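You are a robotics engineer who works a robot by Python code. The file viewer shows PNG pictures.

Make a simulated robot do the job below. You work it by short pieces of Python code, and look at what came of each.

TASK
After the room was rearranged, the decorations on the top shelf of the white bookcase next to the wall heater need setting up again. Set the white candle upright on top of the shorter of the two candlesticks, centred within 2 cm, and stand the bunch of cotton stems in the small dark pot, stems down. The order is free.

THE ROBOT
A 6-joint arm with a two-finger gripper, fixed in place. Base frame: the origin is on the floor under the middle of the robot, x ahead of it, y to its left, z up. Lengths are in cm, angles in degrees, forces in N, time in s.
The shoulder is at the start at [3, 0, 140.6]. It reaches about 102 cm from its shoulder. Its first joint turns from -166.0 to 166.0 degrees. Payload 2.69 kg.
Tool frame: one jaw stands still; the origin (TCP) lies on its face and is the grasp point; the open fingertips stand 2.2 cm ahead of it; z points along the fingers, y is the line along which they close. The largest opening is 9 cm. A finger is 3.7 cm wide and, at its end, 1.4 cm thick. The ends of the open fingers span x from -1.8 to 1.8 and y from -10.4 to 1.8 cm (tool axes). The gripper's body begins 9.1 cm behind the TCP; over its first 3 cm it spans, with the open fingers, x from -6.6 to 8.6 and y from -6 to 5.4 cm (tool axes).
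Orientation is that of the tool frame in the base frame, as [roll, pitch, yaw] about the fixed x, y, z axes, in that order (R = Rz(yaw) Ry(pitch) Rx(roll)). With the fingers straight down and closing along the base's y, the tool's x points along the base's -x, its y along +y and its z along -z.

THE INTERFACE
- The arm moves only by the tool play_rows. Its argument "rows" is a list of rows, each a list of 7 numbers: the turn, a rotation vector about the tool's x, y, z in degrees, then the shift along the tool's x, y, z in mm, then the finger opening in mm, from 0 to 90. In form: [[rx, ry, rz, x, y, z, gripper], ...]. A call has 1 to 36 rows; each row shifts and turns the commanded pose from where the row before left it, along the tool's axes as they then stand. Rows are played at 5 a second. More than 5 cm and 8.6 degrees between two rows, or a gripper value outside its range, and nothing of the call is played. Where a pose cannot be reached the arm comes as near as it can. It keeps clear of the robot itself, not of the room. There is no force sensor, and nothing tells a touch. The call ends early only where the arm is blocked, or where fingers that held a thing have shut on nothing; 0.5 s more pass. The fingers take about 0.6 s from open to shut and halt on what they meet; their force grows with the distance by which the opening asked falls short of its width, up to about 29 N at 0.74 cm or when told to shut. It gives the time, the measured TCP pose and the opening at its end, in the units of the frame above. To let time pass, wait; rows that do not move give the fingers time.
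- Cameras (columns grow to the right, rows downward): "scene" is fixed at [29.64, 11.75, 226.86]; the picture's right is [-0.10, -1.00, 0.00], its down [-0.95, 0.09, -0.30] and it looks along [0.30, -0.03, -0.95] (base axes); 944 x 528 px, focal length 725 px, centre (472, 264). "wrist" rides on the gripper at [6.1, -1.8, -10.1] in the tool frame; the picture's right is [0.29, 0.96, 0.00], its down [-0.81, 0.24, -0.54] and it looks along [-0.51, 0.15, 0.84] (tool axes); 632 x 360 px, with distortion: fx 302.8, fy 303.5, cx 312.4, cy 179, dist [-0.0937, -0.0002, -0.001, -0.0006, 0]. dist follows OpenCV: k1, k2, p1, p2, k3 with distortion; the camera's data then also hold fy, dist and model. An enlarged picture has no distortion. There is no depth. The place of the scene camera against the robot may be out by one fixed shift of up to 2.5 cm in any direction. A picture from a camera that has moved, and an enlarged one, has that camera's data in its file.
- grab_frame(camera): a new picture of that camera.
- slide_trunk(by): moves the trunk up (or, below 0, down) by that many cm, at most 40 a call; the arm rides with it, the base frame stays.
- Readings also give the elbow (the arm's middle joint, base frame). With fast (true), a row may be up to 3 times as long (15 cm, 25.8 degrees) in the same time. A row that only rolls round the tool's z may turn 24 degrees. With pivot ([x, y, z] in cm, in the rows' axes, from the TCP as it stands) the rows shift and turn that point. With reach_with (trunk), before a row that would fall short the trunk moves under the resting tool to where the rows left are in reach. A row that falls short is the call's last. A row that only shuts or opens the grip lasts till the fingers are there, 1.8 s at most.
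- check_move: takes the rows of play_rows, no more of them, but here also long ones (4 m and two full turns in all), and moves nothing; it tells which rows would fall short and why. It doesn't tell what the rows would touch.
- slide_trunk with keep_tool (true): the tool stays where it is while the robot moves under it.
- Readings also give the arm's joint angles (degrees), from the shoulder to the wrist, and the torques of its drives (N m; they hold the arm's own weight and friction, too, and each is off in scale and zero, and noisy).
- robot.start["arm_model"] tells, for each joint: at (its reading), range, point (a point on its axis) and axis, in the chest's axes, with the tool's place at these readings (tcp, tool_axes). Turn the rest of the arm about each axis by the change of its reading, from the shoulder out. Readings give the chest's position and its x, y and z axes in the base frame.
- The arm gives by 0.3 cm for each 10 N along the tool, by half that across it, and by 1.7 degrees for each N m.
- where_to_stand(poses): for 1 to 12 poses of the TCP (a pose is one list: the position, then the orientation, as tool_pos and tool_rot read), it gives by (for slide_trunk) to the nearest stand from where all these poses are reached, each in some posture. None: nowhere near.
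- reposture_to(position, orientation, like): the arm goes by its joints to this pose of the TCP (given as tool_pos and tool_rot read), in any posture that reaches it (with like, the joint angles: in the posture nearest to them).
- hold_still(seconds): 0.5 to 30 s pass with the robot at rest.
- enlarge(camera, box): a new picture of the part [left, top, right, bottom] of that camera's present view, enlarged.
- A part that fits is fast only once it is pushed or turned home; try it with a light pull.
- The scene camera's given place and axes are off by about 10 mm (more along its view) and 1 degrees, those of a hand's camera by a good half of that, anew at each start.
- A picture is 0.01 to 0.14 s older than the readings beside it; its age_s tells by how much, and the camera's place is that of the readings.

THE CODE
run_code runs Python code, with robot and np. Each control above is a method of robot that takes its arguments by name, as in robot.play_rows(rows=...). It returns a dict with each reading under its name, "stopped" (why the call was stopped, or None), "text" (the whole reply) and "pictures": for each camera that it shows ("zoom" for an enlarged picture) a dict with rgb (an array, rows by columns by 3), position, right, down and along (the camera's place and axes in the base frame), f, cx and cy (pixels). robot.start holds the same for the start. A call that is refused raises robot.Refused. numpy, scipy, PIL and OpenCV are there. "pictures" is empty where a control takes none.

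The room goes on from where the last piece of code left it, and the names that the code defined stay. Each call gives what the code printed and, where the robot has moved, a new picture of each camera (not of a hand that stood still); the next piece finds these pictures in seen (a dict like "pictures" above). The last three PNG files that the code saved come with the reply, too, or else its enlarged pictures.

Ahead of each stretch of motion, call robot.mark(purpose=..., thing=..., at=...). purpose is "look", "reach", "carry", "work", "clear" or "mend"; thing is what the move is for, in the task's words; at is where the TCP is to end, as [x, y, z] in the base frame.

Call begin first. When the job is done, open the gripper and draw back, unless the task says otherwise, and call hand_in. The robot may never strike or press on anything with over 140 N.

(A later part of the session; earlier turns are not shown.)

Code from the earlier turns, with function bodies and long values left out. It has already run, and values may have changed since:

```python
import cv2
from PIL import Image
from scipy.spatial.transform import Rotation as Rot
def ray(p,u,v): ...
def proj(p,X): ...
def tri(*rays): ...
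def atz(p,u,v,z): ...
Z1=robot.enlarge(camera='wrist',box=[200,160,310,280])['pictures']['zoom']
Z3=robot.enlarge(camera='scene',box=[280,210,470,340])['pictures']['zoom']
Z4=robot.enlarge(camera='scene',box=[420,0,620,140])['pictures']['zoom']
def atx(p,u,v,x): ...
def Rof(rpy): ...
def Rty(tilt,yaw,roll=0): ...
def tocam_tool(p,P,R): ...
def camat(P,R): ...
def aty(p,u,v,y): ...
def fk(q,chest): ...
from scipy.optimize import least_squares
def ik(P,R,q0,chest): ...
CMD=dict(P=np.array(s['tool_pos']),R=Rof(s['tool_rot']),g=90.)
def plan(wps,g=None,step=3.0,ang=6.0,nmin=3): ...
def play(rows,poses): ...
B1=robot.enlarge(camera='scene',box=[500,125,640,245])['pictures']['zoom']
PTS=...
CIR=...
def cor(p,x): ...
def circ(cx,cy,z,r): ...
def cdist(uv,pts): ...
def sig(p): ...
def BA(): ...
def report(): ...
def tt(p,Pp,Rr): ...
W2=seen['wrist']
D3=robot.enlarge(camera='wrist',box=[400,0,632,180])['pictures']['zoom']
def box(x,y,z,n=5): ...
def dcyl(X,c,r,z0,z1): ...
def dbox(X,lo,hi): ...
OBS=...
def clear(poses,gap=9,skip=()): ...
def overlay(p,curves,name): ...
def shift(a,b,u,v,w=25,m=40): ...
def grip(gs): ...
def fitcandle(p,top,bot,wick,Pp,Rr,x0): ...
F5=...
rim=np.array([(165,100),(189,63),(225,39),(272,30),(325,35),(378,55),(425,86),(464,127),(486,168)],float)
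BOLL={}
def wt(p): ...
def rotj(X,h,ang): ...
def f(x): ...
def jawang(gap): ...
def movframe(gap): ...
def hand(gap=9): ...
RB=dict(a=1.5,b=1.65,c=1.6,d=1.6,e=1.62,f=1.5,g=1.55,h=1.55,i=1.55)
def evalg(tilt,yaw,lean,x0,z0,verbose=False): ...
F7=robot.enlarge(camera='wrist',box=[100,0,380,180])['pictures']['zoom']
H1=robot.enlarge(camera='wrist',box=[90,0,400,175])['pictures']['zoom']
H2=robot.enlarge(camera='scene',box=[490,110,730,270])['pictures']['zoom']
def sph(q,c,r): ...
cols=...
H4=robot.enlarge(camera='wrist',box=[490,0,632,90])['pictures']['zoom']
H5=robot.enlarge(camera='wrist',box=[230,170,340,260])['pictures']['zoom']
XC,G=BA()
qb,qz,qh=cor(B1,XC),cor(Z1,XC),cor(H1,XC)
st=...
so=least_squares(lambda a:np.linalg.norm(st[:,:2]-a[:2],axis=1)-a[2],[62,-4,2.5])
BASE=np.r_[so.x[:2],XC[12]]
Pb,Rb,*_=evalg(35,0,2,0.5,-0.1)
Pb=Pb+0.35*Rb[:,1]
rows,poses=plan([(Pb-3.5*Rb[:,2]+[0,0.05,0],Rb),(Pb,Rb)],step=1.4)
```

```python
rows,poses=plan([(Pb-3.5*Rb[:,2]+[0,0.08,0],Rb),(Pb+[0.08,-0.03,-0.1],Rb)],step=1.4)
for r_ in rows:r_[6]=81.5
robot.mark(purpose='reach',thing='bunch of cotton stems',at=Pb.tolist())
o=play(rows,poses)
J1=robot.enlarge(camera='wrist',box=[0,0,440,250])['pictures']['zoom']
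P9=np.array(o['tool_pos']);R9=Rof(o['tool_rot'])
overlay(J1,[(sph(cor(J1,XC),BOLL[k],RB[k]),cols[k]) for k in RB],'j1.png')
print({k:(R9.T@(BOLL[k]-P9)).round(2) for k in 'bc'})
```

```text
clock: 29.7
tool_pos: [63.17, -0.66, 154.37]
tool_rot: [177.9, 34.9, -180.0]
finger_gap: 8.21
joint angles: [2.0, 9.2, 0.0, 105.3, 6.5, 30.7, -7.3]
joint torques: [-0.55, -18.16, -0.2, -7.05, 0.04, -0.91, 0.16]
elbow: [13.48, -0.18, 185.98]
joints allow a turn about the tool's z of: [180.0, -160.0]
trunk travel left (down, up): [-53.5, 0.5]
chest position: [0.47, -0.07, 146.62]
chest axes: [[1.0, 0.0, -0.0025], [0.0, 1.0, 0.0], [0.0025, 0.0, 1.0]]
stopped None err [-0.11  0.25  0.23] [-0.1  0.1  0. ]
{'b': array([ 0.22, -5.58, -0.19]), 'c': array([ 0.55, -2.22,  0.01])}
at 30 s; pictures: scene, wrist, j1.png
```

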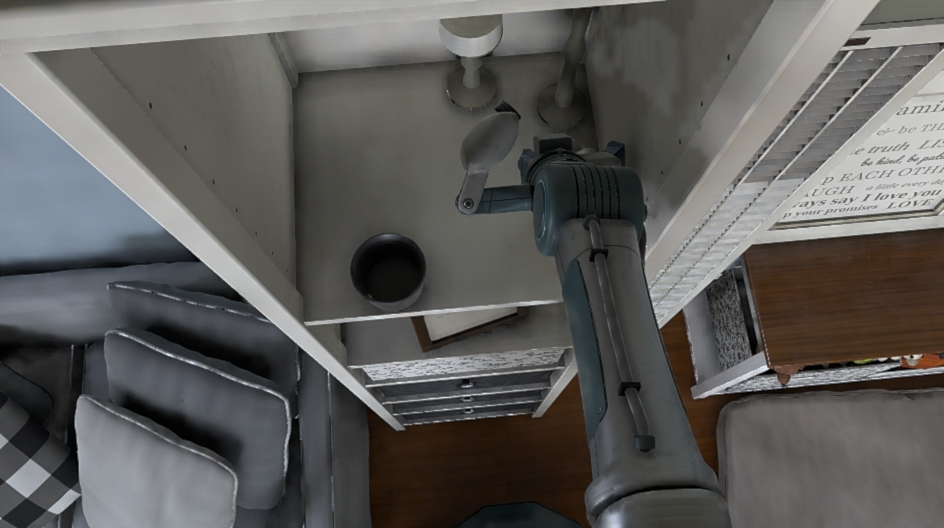

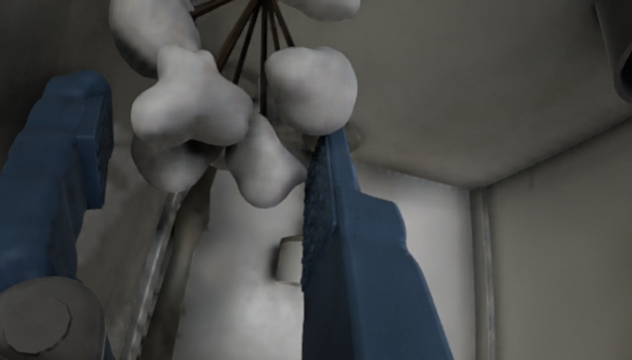

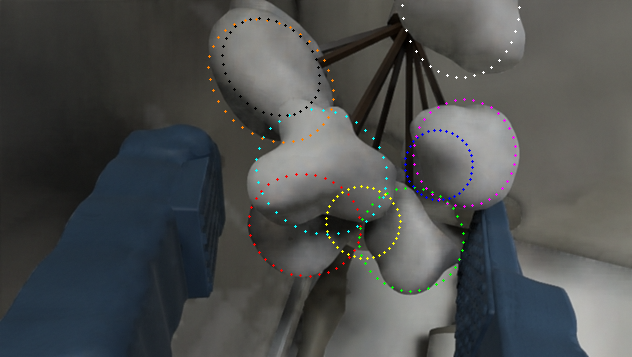

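```python
W9=seen['wrist']
rows=[[0,0,0,0,-2,0.5,78.],[0,0,0,0,-1.5,0.5,74.],[0,0,0,0,0,0,70.],[0,0,0,0,0,0,66.],[0,0,0,0,0,0,62.],[0,0,0,0,0,0,62.]]
o=play(rows,[(CMD['P']+Rb@np.array([0,-.35,.1]),Rb)])
J2=robot.enlarge(camera='wrist',box=[0,0,440,250])['pictures']['zoom']
P10=np.array(o['tool_pos']);R10=Rof(o['tool_rot'])
overlay(J2,[(sph(cor(J2,XC),BOLL[k],RB[k]),cols[k]) for k in RB],'j2.png')
```

```text
clock: 31.7
tool_pos: [63.14, -1.26, 154.42]
tool_rot: [178.4, 35.4, -179.7]
finger_gap: 6.98
joint angles: [2.4, 9.3, 0.0, 105.4, 6.3, 30.1, -7.6]
joint torques: [-0.62, -16.88, -0.1, -6.65, 0.2, -0.56, 0.28]
elbow: [13.48, -0.18, 185.98]
joints allow a turn about the tool's z of: [180.0, -160.0]
trunk travel left (down, up): [-53.5, 0.5]
chest position: [0.43, -0.11, 146.62]
chest axes: [[1.0, -0.0001, -0.0022], [0.0001, 1.0, 0.0002], [0.0022, -0.0002, 1.0]]
stopped None err [-0.2  -0.01  0.37] [ 0.23 -0.39 -0.26]
at 32 s; pictures: scene, wrist, j2.png
```

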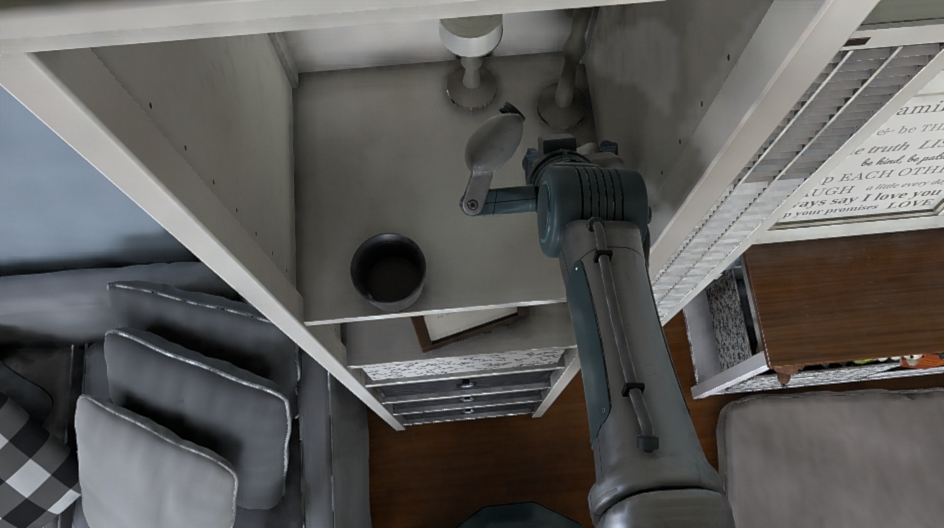

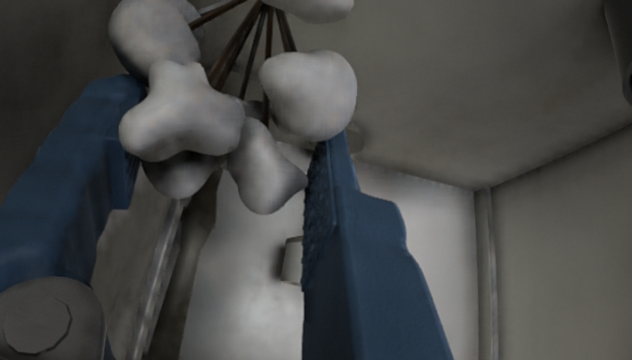

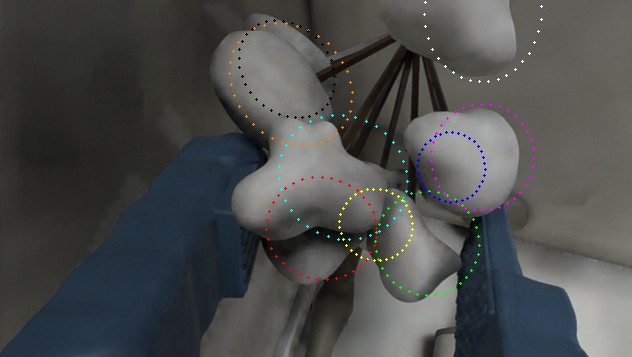

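```python
robot.mark(purpose='carry',thing='bunch of cotton stems',at=[54.2,20.5,155])
rows,poses=plan([(CMD['P']+[-0.3,1.5,4],Rb)],step=1.5)
o=play(rows,poses)
J3=robot.enlarge(camera='wrist',box=[0,0,440,250])['pictures']['zoom']
P11=np.array(o['tool_pos']);R11=Rof(o['tool_rot'])
print(shift(J2,J3,400,70,w=25,m=40),shift(J2,J3,310,140),shift(J2,J3,420,280))
Image.fromarray(np.clip((cv2.resize(np.hstack([J1['rgb'][:320,190:550],J3['rgb'][:320,190:550]]),None,fx=2,fy=2,interpolation=cv2.INTER_CUBIC)/255.)**0.7*290,0,255).astype(np.uint8)).save('cmp.png')
```

```text
clock: 33.2
tool_pos: [63.05, 0.39, 158.41]
tool_rot: [177.9, 35.3, -179.9]
finger_gap: 6.98
joint angles: [0.8, 7.4, 0.0, 101.5, 4.5, 35.7, -4.3]
joint torques: [0.42, -18.79, -0.22, -7.33, 0.09, -1.02, 0.06]
elbow: [11.82, 0.1, 186.18]
joints allow a turn about the tool's z of: [170.0, -170.0]
trunk travel left (down, up): [-53.5, 0.5]
chest position: [0.46, -0.07, 146.62]
chest axes: [[1.0, 0.0, -0.0025], [0.0, 1.0, 0.0], [0.0025, 0.0, 1.0]]
stopped None err [0.01 0.14 0.36] [-0.16 -0.3  -0.09]
(0, 0, 0.97) (0, 0, 0.97) (2, 1, 0.69)
at 33 s; pictures: scene, wrist, cmp.png
```

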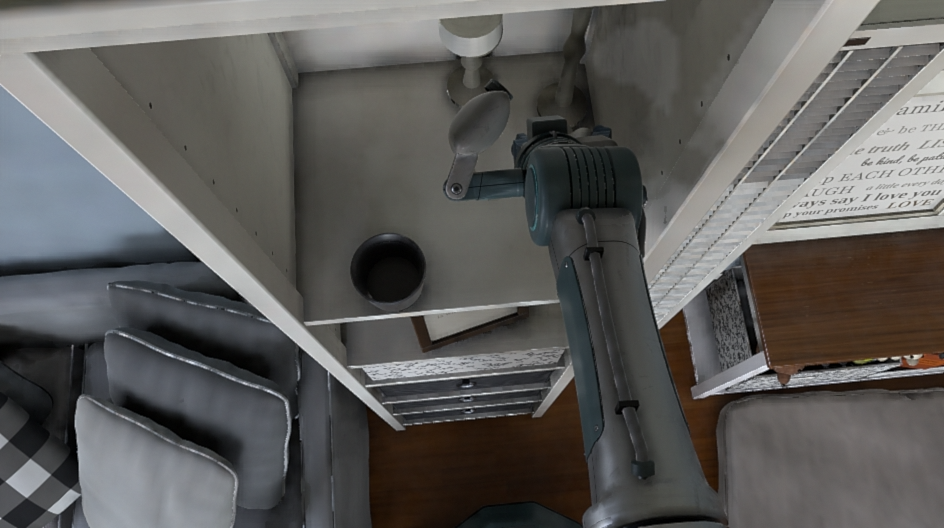

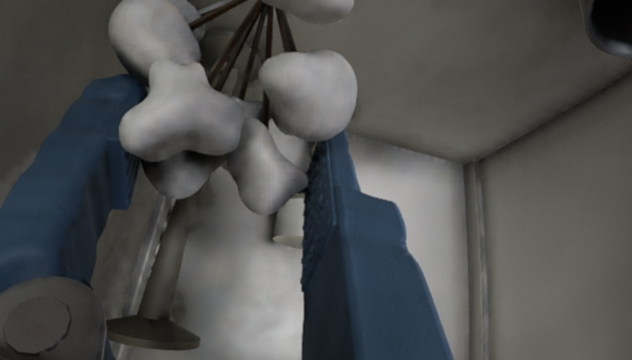

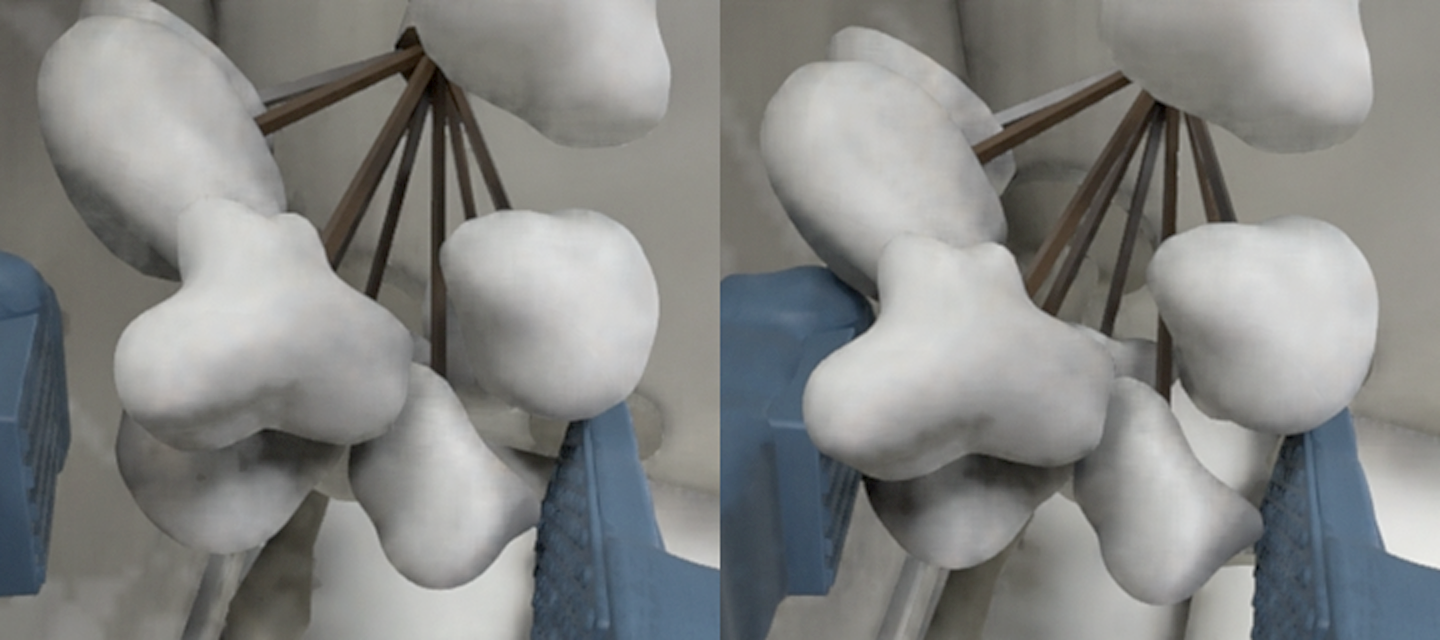

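```python
q1,q2=cor(J1,XC),cor(J2,XC)
Lc=lambda x,y:(190+x/2,y/2);Rc=lambda x,y:(190+(x-720)/2,y/2)
def atd(q,uv,X,dd=0):
    o_,d_=ray(q,*uv);return o_+d_*((X-o_)@d_+dd)
FE=[('f',(160,372),(851,403),-.5),('f',(205,210),(903,248),0),('f',(292,225),(988,256),0),('f',(355,385),(1058,405),0),('e',(555,312),(1268,323),0),('c',(442,540),(1158,558),0),('c',(530,510),(1250,525),0),('c',(422,380),(1130,395),-.5),('b',(220,500),(955,516),0),('g',(110,85),(833,130),0),('h',(112,15),(858,45),0),('i',(615,92),(1318,98),0)]
X3=np.array([atd(q1,Lc(*a),BOLL[k],dd) for k,a,b,dd in FE]);UV=np.array([Rc(*b) for k,a,b,dd in FE])
ST=[('g',[(258,128),(400,64)],[(980,155),(1125,78)]),('f',[(328,255),(420,76)],[(1035,295),(1150,95)]),('c',[(438,370),(438,100)],[(1163,395),(1173,115)]),('e',[(503,208),(460,104)],[(1228,220),(1195,120)]),('a',[(372,292),(420,120)],[(1108,330),(1155,130)])]
SL=[]
for k,A,B in ST:
    d=BOLL[k]-BOLL['tie'];d/=np.linalg.norm(d)
    SL.append((np.array([atd(q1,Lc(*a),tri(ray(q1,*Lc(*a)),(BOLL['tie'],d))[0]) for a in A]),np.array([Rc(*b) for b in B])))
ring=circ(BASE[0],BASE[1],BASE[2],2.5)
def TT(x,X):return (np.atleast_2d(X)-BASE)@Rot.from_rotvec(np.radians(x[3:])).as_matrix().T+BASE+x[:3]
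def f(x,w):
    r_=[(proj(q2,TT(x,X3))-UV).ravel()]
    for X,B in SL:
        t=(B[1]-B[0])/np.linalg.norm(B[1]-B[0]);e=proj(q2,TT(x,X))-B[0];r_.append(t[0]*e[:,1]-t[1]*e[:,0])
    r_.append([w*(TT(x,ring)[:,2].min()-BASE[2])]);return np.concatenate(r_)
for w in (0,15):
    so=least_squares(f,np.zeros(6)+.01,args=(w,),loss='soft_l1',f_scale=2);print(so.x.round(2),so.fun.round(0))
xb=so.x
base_t=R10.T@(TT(xb,BASE)[0]-P10);up_t=R10.T@Rot.from_rotvec(np.radians(xb[3:])).as_matrix()[:,2]
BT={k:R10.T@(TT(xb,v)[0]-P10) for k,v in BOLL.items()}
print(base_t,up_t,R10@up_t)
```

```text
[-0.13 -0.03  0.09  2.23  2.43  6.02] [ 4.  1. -1. -1. -1.  0. -2.  2.  1.  1.  3. -2.  0. -0.  4.  1. -1. -1.
  1. -3. -0.  2.  1.  1. -0.  1. -3. -2. -0. -0. -1. -0. -1.  1. -0.]
[-0.13 -0.03  0.1   2.21  2.37  6.02] [ 4.  1. -1. -1. -1.  0. -2.  2.  1.  1.  3. -2.  0. -0.  4.  1. -1. -1.
  1. -3. -0.  2.  1.  1. -0.  1. -3. -2. -0. -0. -1. -0. -1.  1. -1.]
[ 9.18059512 -3.87701307 10.65473817] [-0.61353684 -0.01452883 -0.78953243] [ 0.04335385 -0.03634171  0.99839858]
at 33 s; pictures: none, as the robot has not moved
```

```python
q3=cor(Z3,XC);fl=np.array([(440,290),(654,280),(550,189),(470,222),(625,218),(455,347)],float)
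so=least_squares(lambda a:cdist(proj(q3,circ(*G['pot'][:2],a[0],a[1])),fl),[141,3.3]);print('floor',so.x,so.fun.round(1));ZF=so.x[0]
u=Rb@up_t;ax=np.cross(u,[0,0,1]);Rup=Rot.from_rotvec(ax/np.linalg.norm(ax)*np.arccos(u[2])).as_matrix()@Rb
ch=np.array(o['chest position'])
for yaw in (15,25,35,45):
    Rq=Rot.from_euler('z',yaw,degrees=True).as_matrix()@Rup;Pq=np.r_[G['pot'][:2],ZF]-Rq@base_t
    print(yaw,Pq.round(1),ik(Pq,Rq,o['joint angles'],ch).round(0));clear([(Pq,Rq),(Pq+[0,0,8],Rq)],7,skip=('bunch','tall','stick','back','right'))
```

```text
floor [140.49588874   3.32149624] [-1.6  1.6  0.2 -0.4  1.8 -1.7]
15 [ 54.8  21.2 154.5] [-25.   3.  -0. 114. -14.  26.  19.]
{'shelf': (11.3, 'fix', 0), 'left': (-0.9, 'side', 0), 'pot': (5.5, 'fix', 0)}
25 [ 54.1  21.  154.5] [-22.   2.   0. 115.   5.  25.  -9.]
{'shelf': (11.3, 'fix', 0), 'left': (0.8, 'side', 0), 'pot': (5.5, 'fix', 0)}
35 [ 53.4  20.8 154.5] [-18.   2.   0. 116.  23.  28. -36.]
{'shelf': (11.3, 'fix', 0), 'left': (2.9, 'side', 0), 'pot': (5.5, 'fix', 0)}
45 [ 52.8  20.4 154.5] [-14.   2.   0. 115.  35.  34. -56.]
{'shelf': (11.3, 'fix', 0), 'left': (4.8, 'body', 0), 'pot': (5.5, 'fix', 0)}
at 33 s; pictures: none, as the robot has not moved
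```

```python
Rq=Rot.from_euler('z',35,degrees=True).as_matrix()@Rup;Pq=np.r_[G['pot'][:2],ZF]-Rq@base_t
Rm=Rot.from_euler('z',17,degrees=True).as_matrix()@Rup
rows,poses=plan([((59.5,9.5,163.2),Rm),(Pq+[0.6,-1.2,8.7],Rq),(Pq+[0,0,6.8],Rq)],step=2.3,ang=4.5)
clear(poses,7,skip=('bunch',))
print([float(round(OBS['pot'](circ(0,0,0,2.6)+p+r@base_t).min(),1)) for p,r in poses])
c=robot.check_move(rows=rows);print(c['text']);assert 'every row' in c['text']
robot.mark(purpose='carry',thing='bunch of cotton stems',at=Pq.tolist())
o=play(rows,poses)
J4=robot.enlarge(camera='wrist',box=[0,0,440,250])['pictures']['zoom'];print(shift(J3,J4,400,70),shift(J3,J4,310,140))
K1=robot.enlarge(camera='scene',box=[280,190,490,340])['pictures']['zoom']
P12=np.array(o['tool_pos']);R12=Rof(o['tool_rot']);bs=P12+R12@base_t;print(bs)
overlay(K1,[(sph(cor(K1,XC),P12+R12@BT[k],RB[k]),cols[k]) for k in RB]+[(circ(*bs,2.5)[::4],(255,0,0))],'k1.png');Image.fromarray(np.clip((K1['rgb']/255.)**0.6*300,0,255).astype(np.uint8)).save('k1b.png')
```

```text
{'shelf': (15.4, 'mov', 0), 'left': (2.9, 'side', 12), 'right': (4.2, 'mov', 0), 'back': (20.8, 'mov', 0), 'pot': (12.3, 'fix', 12), 'stick': (13.3, 'fix', 0), 'tall': (8.0, 'mov', 0)}
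[13.7, 12.7, 11.0, 9.4, 7.9, 6.2, 4.4, 3.2, 3.1, 3.1, 3.0, 1.9, 1.1]
every row is in reach
clock: 36.4
tool_pos: [53.17, 20.69, 161.49]
tool_rot: [-178.9, 37.8, -143.3]
finger_gap: 6.98
joint angles: [-18.0, -1.6, 0.0, 108.0, 16.7, 38.1, -28.2]
joint torques: [0.14, -14.14, -0.1, -7.71, 0.21, -0.84, 0.09]
elbow: [5.63, 1.19, 187.24]
joints allow a turn about the tool's z of: [200.0, -140.0]
trunk travel left (down, up): [-53.5, 0.5]
chest position: [0.31, 0.01, 146.44]
chest axes: [[1.0, 0.0, -0.0018], [0.0, 1.0, -0.0005], [0.0018, 0.0005, 1.0]]
stopped None err [-0.24 -0.06  0.21] [0.12 0.05 0.09]
(0, 0, 0.91) (23, 33, 0.78)
[ 54.99100541  16.95757971 147.50461546]
at 36 s; pictures: scene, wrist, k1.png, k1b.png
```

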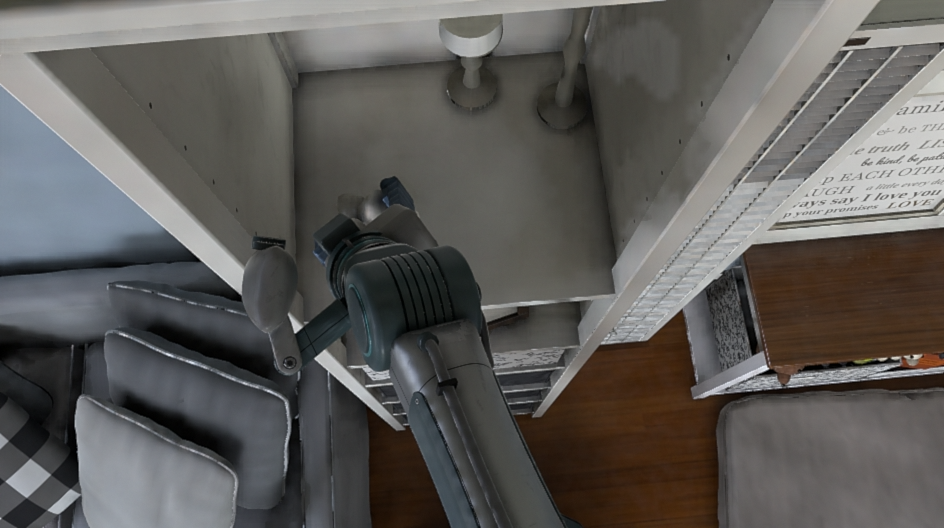

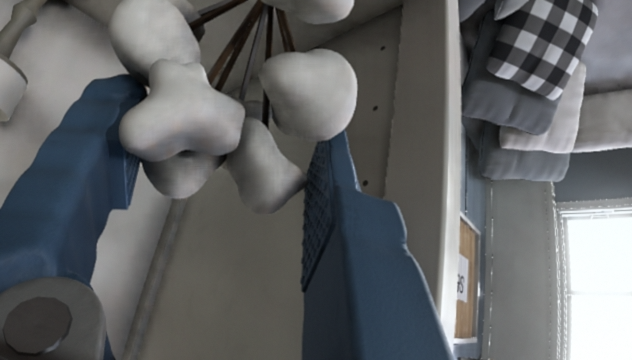

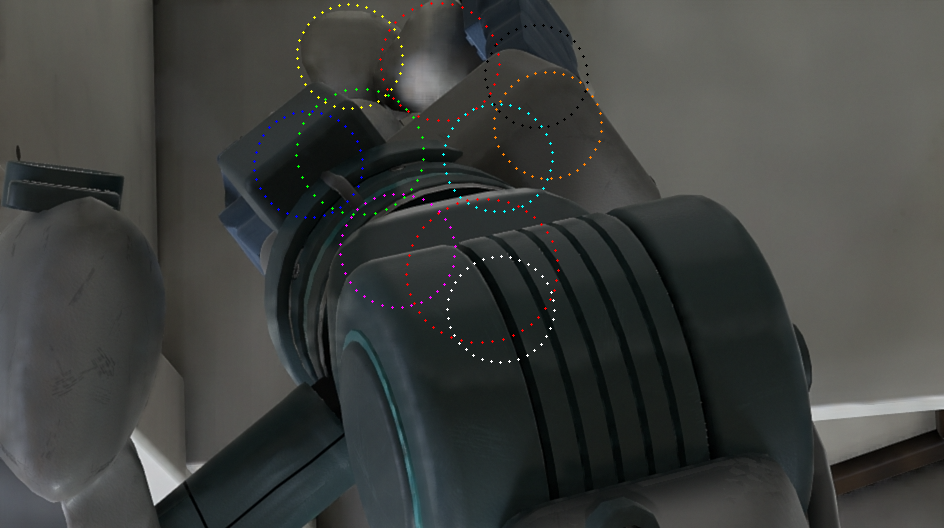

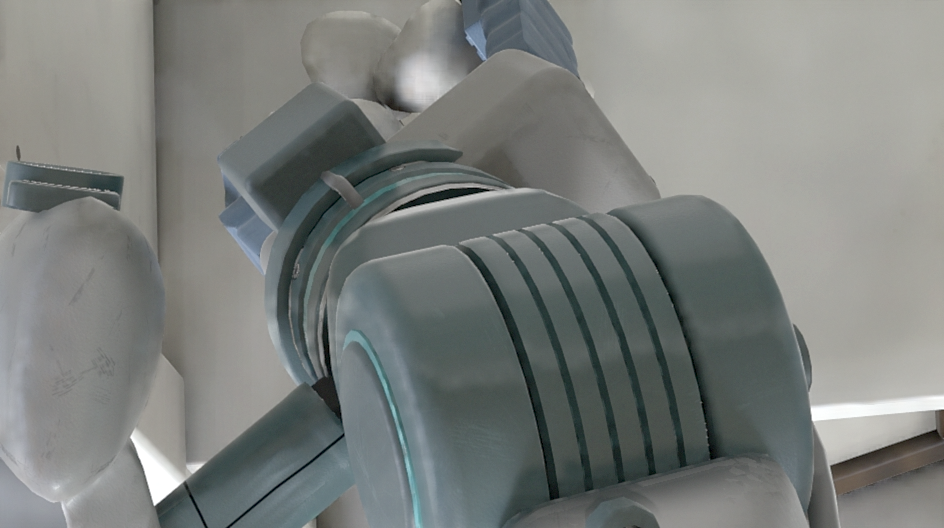

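```python
K2=robot.enlarge(camera='wrist',box=[120,0,480,40])['pictures']['zoom']
overlay(K2,[(circ(*G['pot'][:4])[::3],(255,0,0)),(circ(*bs,2.5)[::4],(0,255,0))],'k2.png')
Image.fromarray(np.hstack([J3['rgb'],J4['rgb']])).save('cmp.png')
```

```text
at 36 s; pictures: k2.png, cmp.png
```

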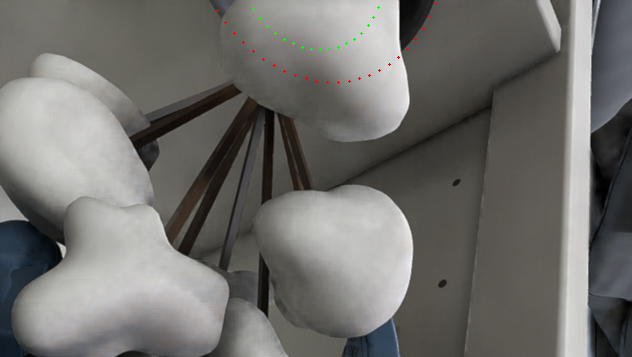

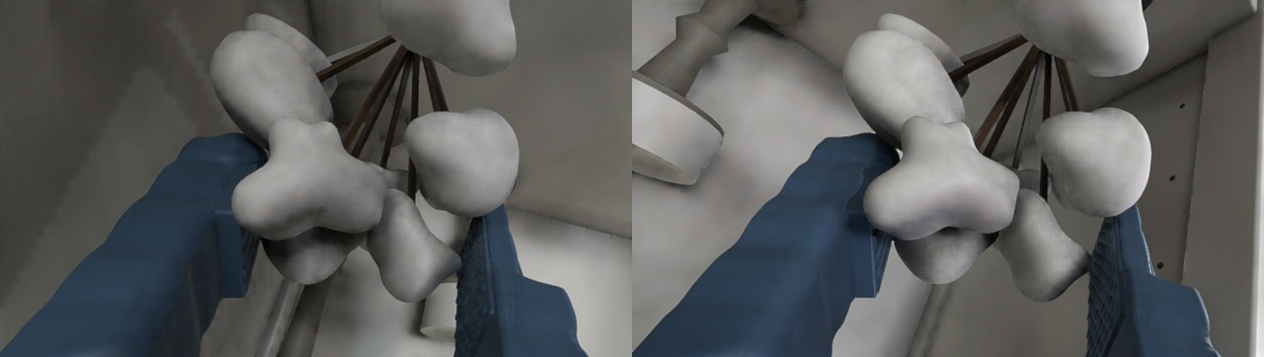

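```python
bias=np.array([0.22,0.03,-0.2])
rows,poses=plan([(Pq+bias+[0,0,4.5],Rq),(Pq+bias+[0,0,0.25],Rq)],step=0.9)
o=play(rows,poses)
J5=robot.enlarge(camera='wrist',box=[0,0,440,250])['pictures']['zoom'];print(shift(J4,J5,400,70),shift(J4,J5,310,140))
K3=robot.enlarge(camera='wrist',box=[120,0,480,40])['pictures']['zoom']
P13=np.array(o['tool_pos']);R13=Rof(o['tool_rot']);bs=P13+R13@base_t;print(bs,R13@up_t)
overlay(K3,[(circ(*G['pot'][:4])[::3],(255,0,0)),(circ(*bs,2.5)[::4],(0,255,0))],'k3.png')
```

```text
clock: 39.5
tool_pos: [53.64, 20.82, 154.91]
tool_rot: [-178.8, 37.8, -143.3]
finger_gap: 6.98
joint angles: [-18.0, 1.6, 0.0, 115.1, 21.9, 28.4, -34.4]
joint torques: [-0.09, -15.2, -0.17, -7.06, 0.12, -0.81, 0.13]
elbow: [7.91, 1.62, 186.81]
joints allow a turn about the tool's z of: [200.0, -130.0]
trunk travel left (down, up): [-53.5, 0.5]
chest position: [0.33, 0.02, 146.44]
chest axes: [[1.0, 0.0, -0.0019], [0.0, 1.0, -0.0005], [0.0019, 0.0005, 1.0]]
stopped None err [0.01 0.04 0.38] [0.22 0.05 0.09]
(-20, 31, 0.44) (0, 0, 0.99)
[ 55.46852749  17.07016701 140.930256  ] [-0.00056017  0.00208824  0.99999766]
at 39 s; pictures: scene, wrist, k3.png
```

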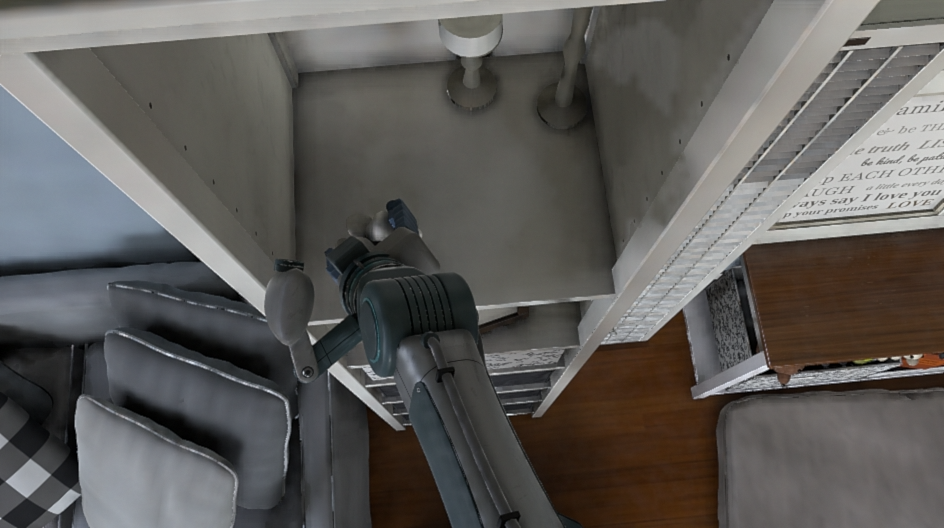

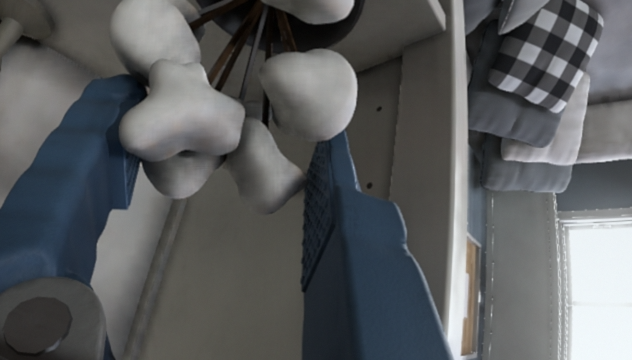

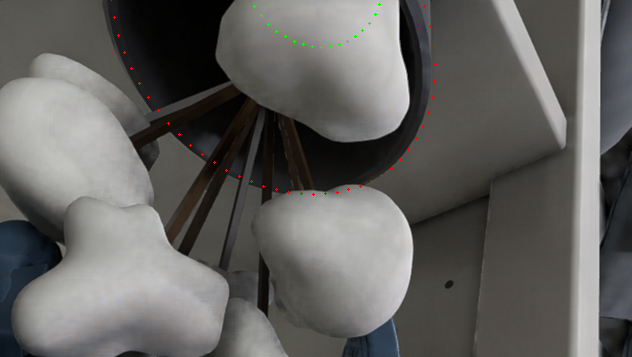

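```python
rows,poses=plan([(CMD['P']+[-0.05,-0.05,-0.35],Rq)],step=0.9)
o=play(rows,poses)
Pout=CMD['P']-10*Rq[:,2]+0.4*Rq[:,1]
robot.mark(purpose='clear',thing='bunch of cotton stems',at=[44,9,166])
o=play([[0,0,0,0,0,0,70.],[0,0,0,0,0,0,76.],[0,0,0,0,1.5,0,83.],[0,0,0,0,2.5,0,90.]],[(CMD['P']+0.4*Rq[:,1],Rq)])
J6=robot.enlarge(camera='wrist',box=[0,0,440,250])['pictures']['zoom']
```

```text
clock: 40.1
tool_pos: [53.67, 20.88, 154.73]
tool_rot: [-178.7, 38.2, -143.3]
finger_gap: 6.98
joint angles: [-17.9, 1.5, 0.0, 115.4, 22.4, 27.9, -35.0]
joint torques: [0.76, -9.94, -0.07, -4.39, -0.25, 0.0, 0.13]
elbow: [7.55, 1.63, 187.1]
joints allow a turn about the tool's z of: [210.0, -130.0]
trunk travel left (down, up): [-53.5, 0.5]
chest position: [0.26, 0.04, 146.45]
chest axes: [[1.0, 0.0001, -0.0015], [-0.0001, 1.0, -0.0007], [0.0015, 0.0007, 1.0]]
stopped None err [0.09 0.15 0.55] [ 0.32 -0.35  0.1 ]
clock: 41.5
tool_pos: [53.37, 21.2, 154.36]
tool_rot: [-178.8, 37.8, -143.2]
finger_gap: 8.94
joint angles: [-18.6, 1.6, 0.0, 115.9, 21.4, 27.4, -33.7]
joint torques: [0.18, -15.16, -0.21, -7.15, 0.23, -0.8, 0.07]
elbow: [7.81, 1.6, 187.13]
joints allow a turn about the tool's z of: [200.0, -140.0]
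trunk travel left (down, up): [-53.5, 0.5]
chest position: [0.31, 0.04, 146.44]
chest axes: [[1.0, 0.0, -0.0019], [0.0, 1.0, -0.0007], [0.0019, 0.0007, 1.0]]
stopped None err [0.03 0.14 0.18] [0.15 0.05 0.01]
at 41 s; pictures: scene, wrist, 096_zoom.png
```

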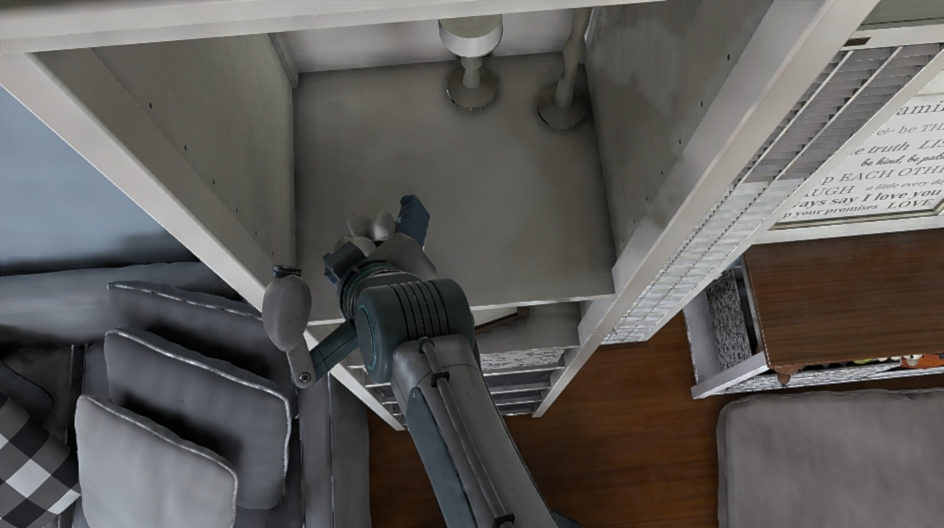

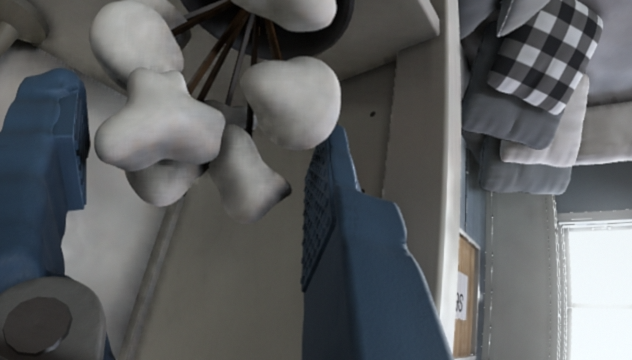

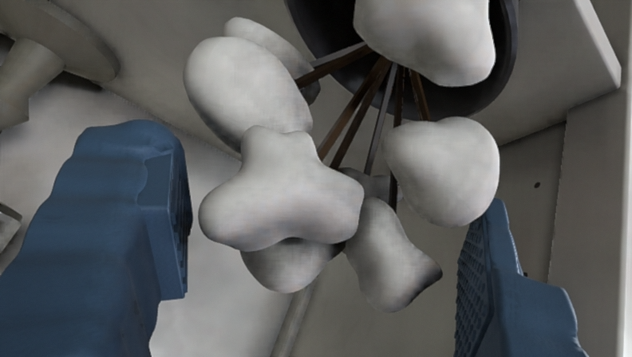

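```python
rows,poses=plan([(CMD['P']-3*Rq[:,2],Rq),(CMD['P']-7*Rq[:,2],Rq),((42,9,165),Rty(28,25))],step=2.2)
clear(poses,9,skip=('bunch',))
c=robot.check_move(rows=rows);print(c['text']);assert 'every row' in c['text']
robot.mark(purpose='clear',thing='bunch of cotton stems',at=[42,9,165])
o=play(rows,poses)
L1=robot.enlarge(camera='scene',box=[280,210,470,340])['pictures']['zoom']
L2=robot.enlarge(camera='scene',box=[420,0,620,140])['pictures']['zoom']
L3=robot.enlarge(camera='wrist',box=[90,40,440,260])['pictures']['zoom']
```

```text
{'shelf': (11.6, 'fix', 0), 'left': (3.2, 'side', 0), 'right': (10.7, 'mov', 11), 'back': (25.9, 'mov', 0), 'pot': (5.7, 'fix', 0), 'stick': (19.2, 'mov', 0), 'tall': (23.1, 'mov', 0)}
every row is in reach
clock: 44.4
tool_pos: [42.04, 8.9, 165.21]
tool_rot: [-179.8, 28.2, -154.7]
finger_gap: 8.94
joint angles: [-8.4, -18.0, 0.0, 114.2, 9.2, 56.8, -19.9]
joint torques: [-0.08, -5.38, -0.06, -7.67, 0.08, -0.65, 0.13]
elbow: [-5.57, -1.11, 186.33]
joints allow a turn about the tool's z of: [190.0, -150.0]
trunk travel left (down, up): [-53.5, 0.5]
chest position: [0.18, 0.02, 146.58]
chest axes: [[1.0, 0.0, -0.0011], [0.0, 1.0, -0.0002], [0.0011, 0.0002, 1.0]]
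stopped None err [ 0.04 -0.1   0.21] [ 0.06 -0.2  -0.26]
at 44 s; pictures: scene, wrist, 100_zoom.png, 101_zoom.png, 102_zoom.png
```

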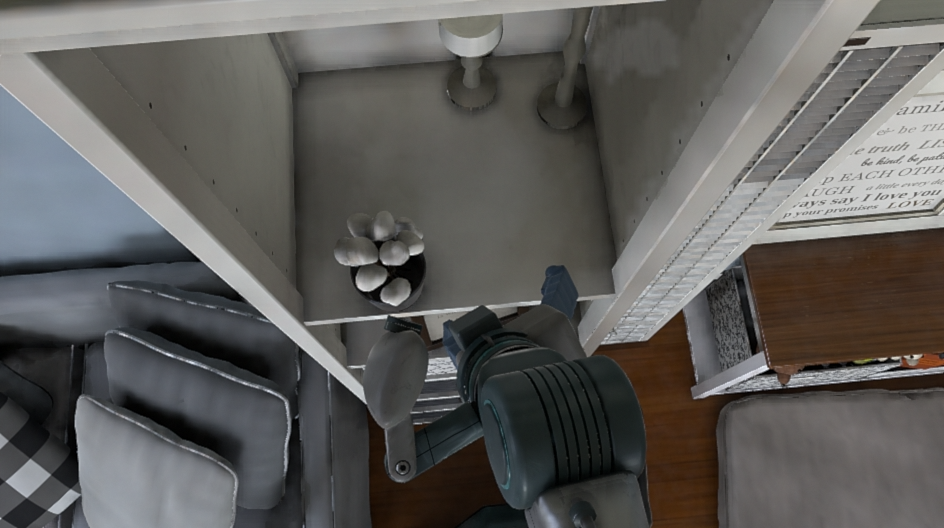

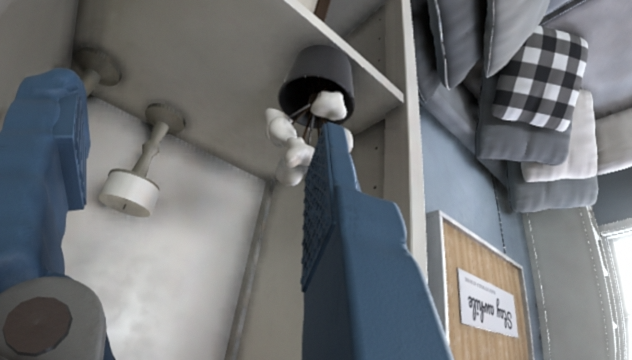

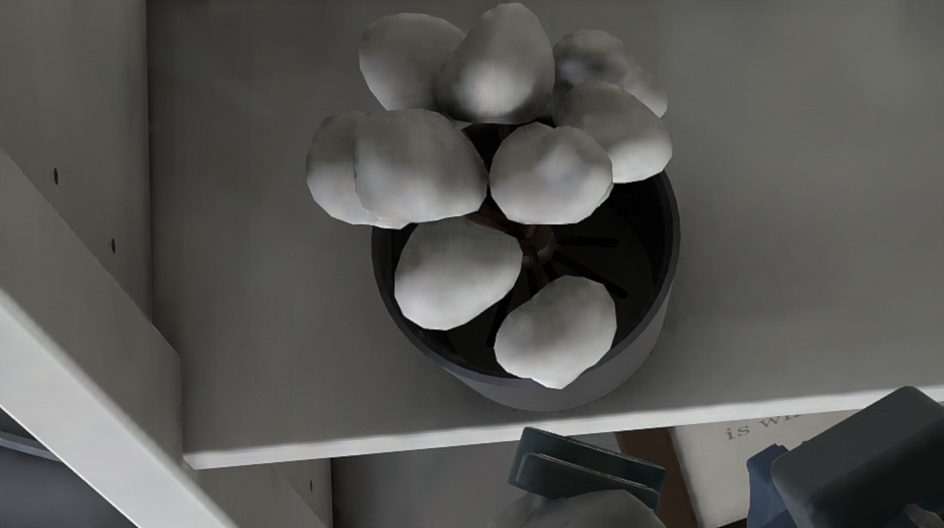

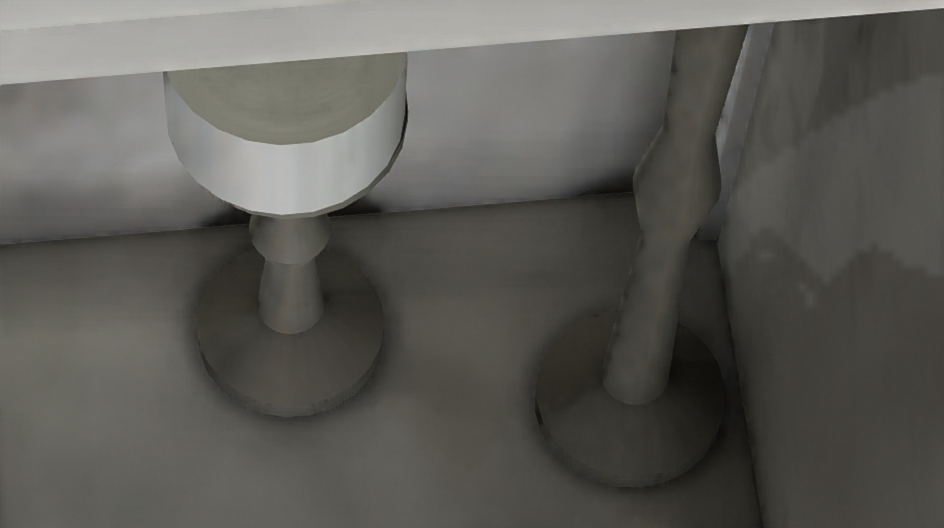

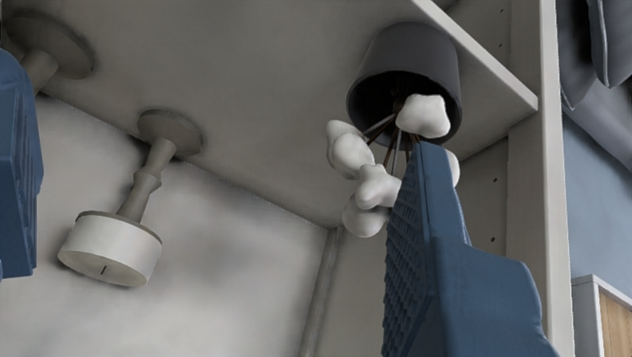

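Request:
hand_in()

```text
Handed in.
```

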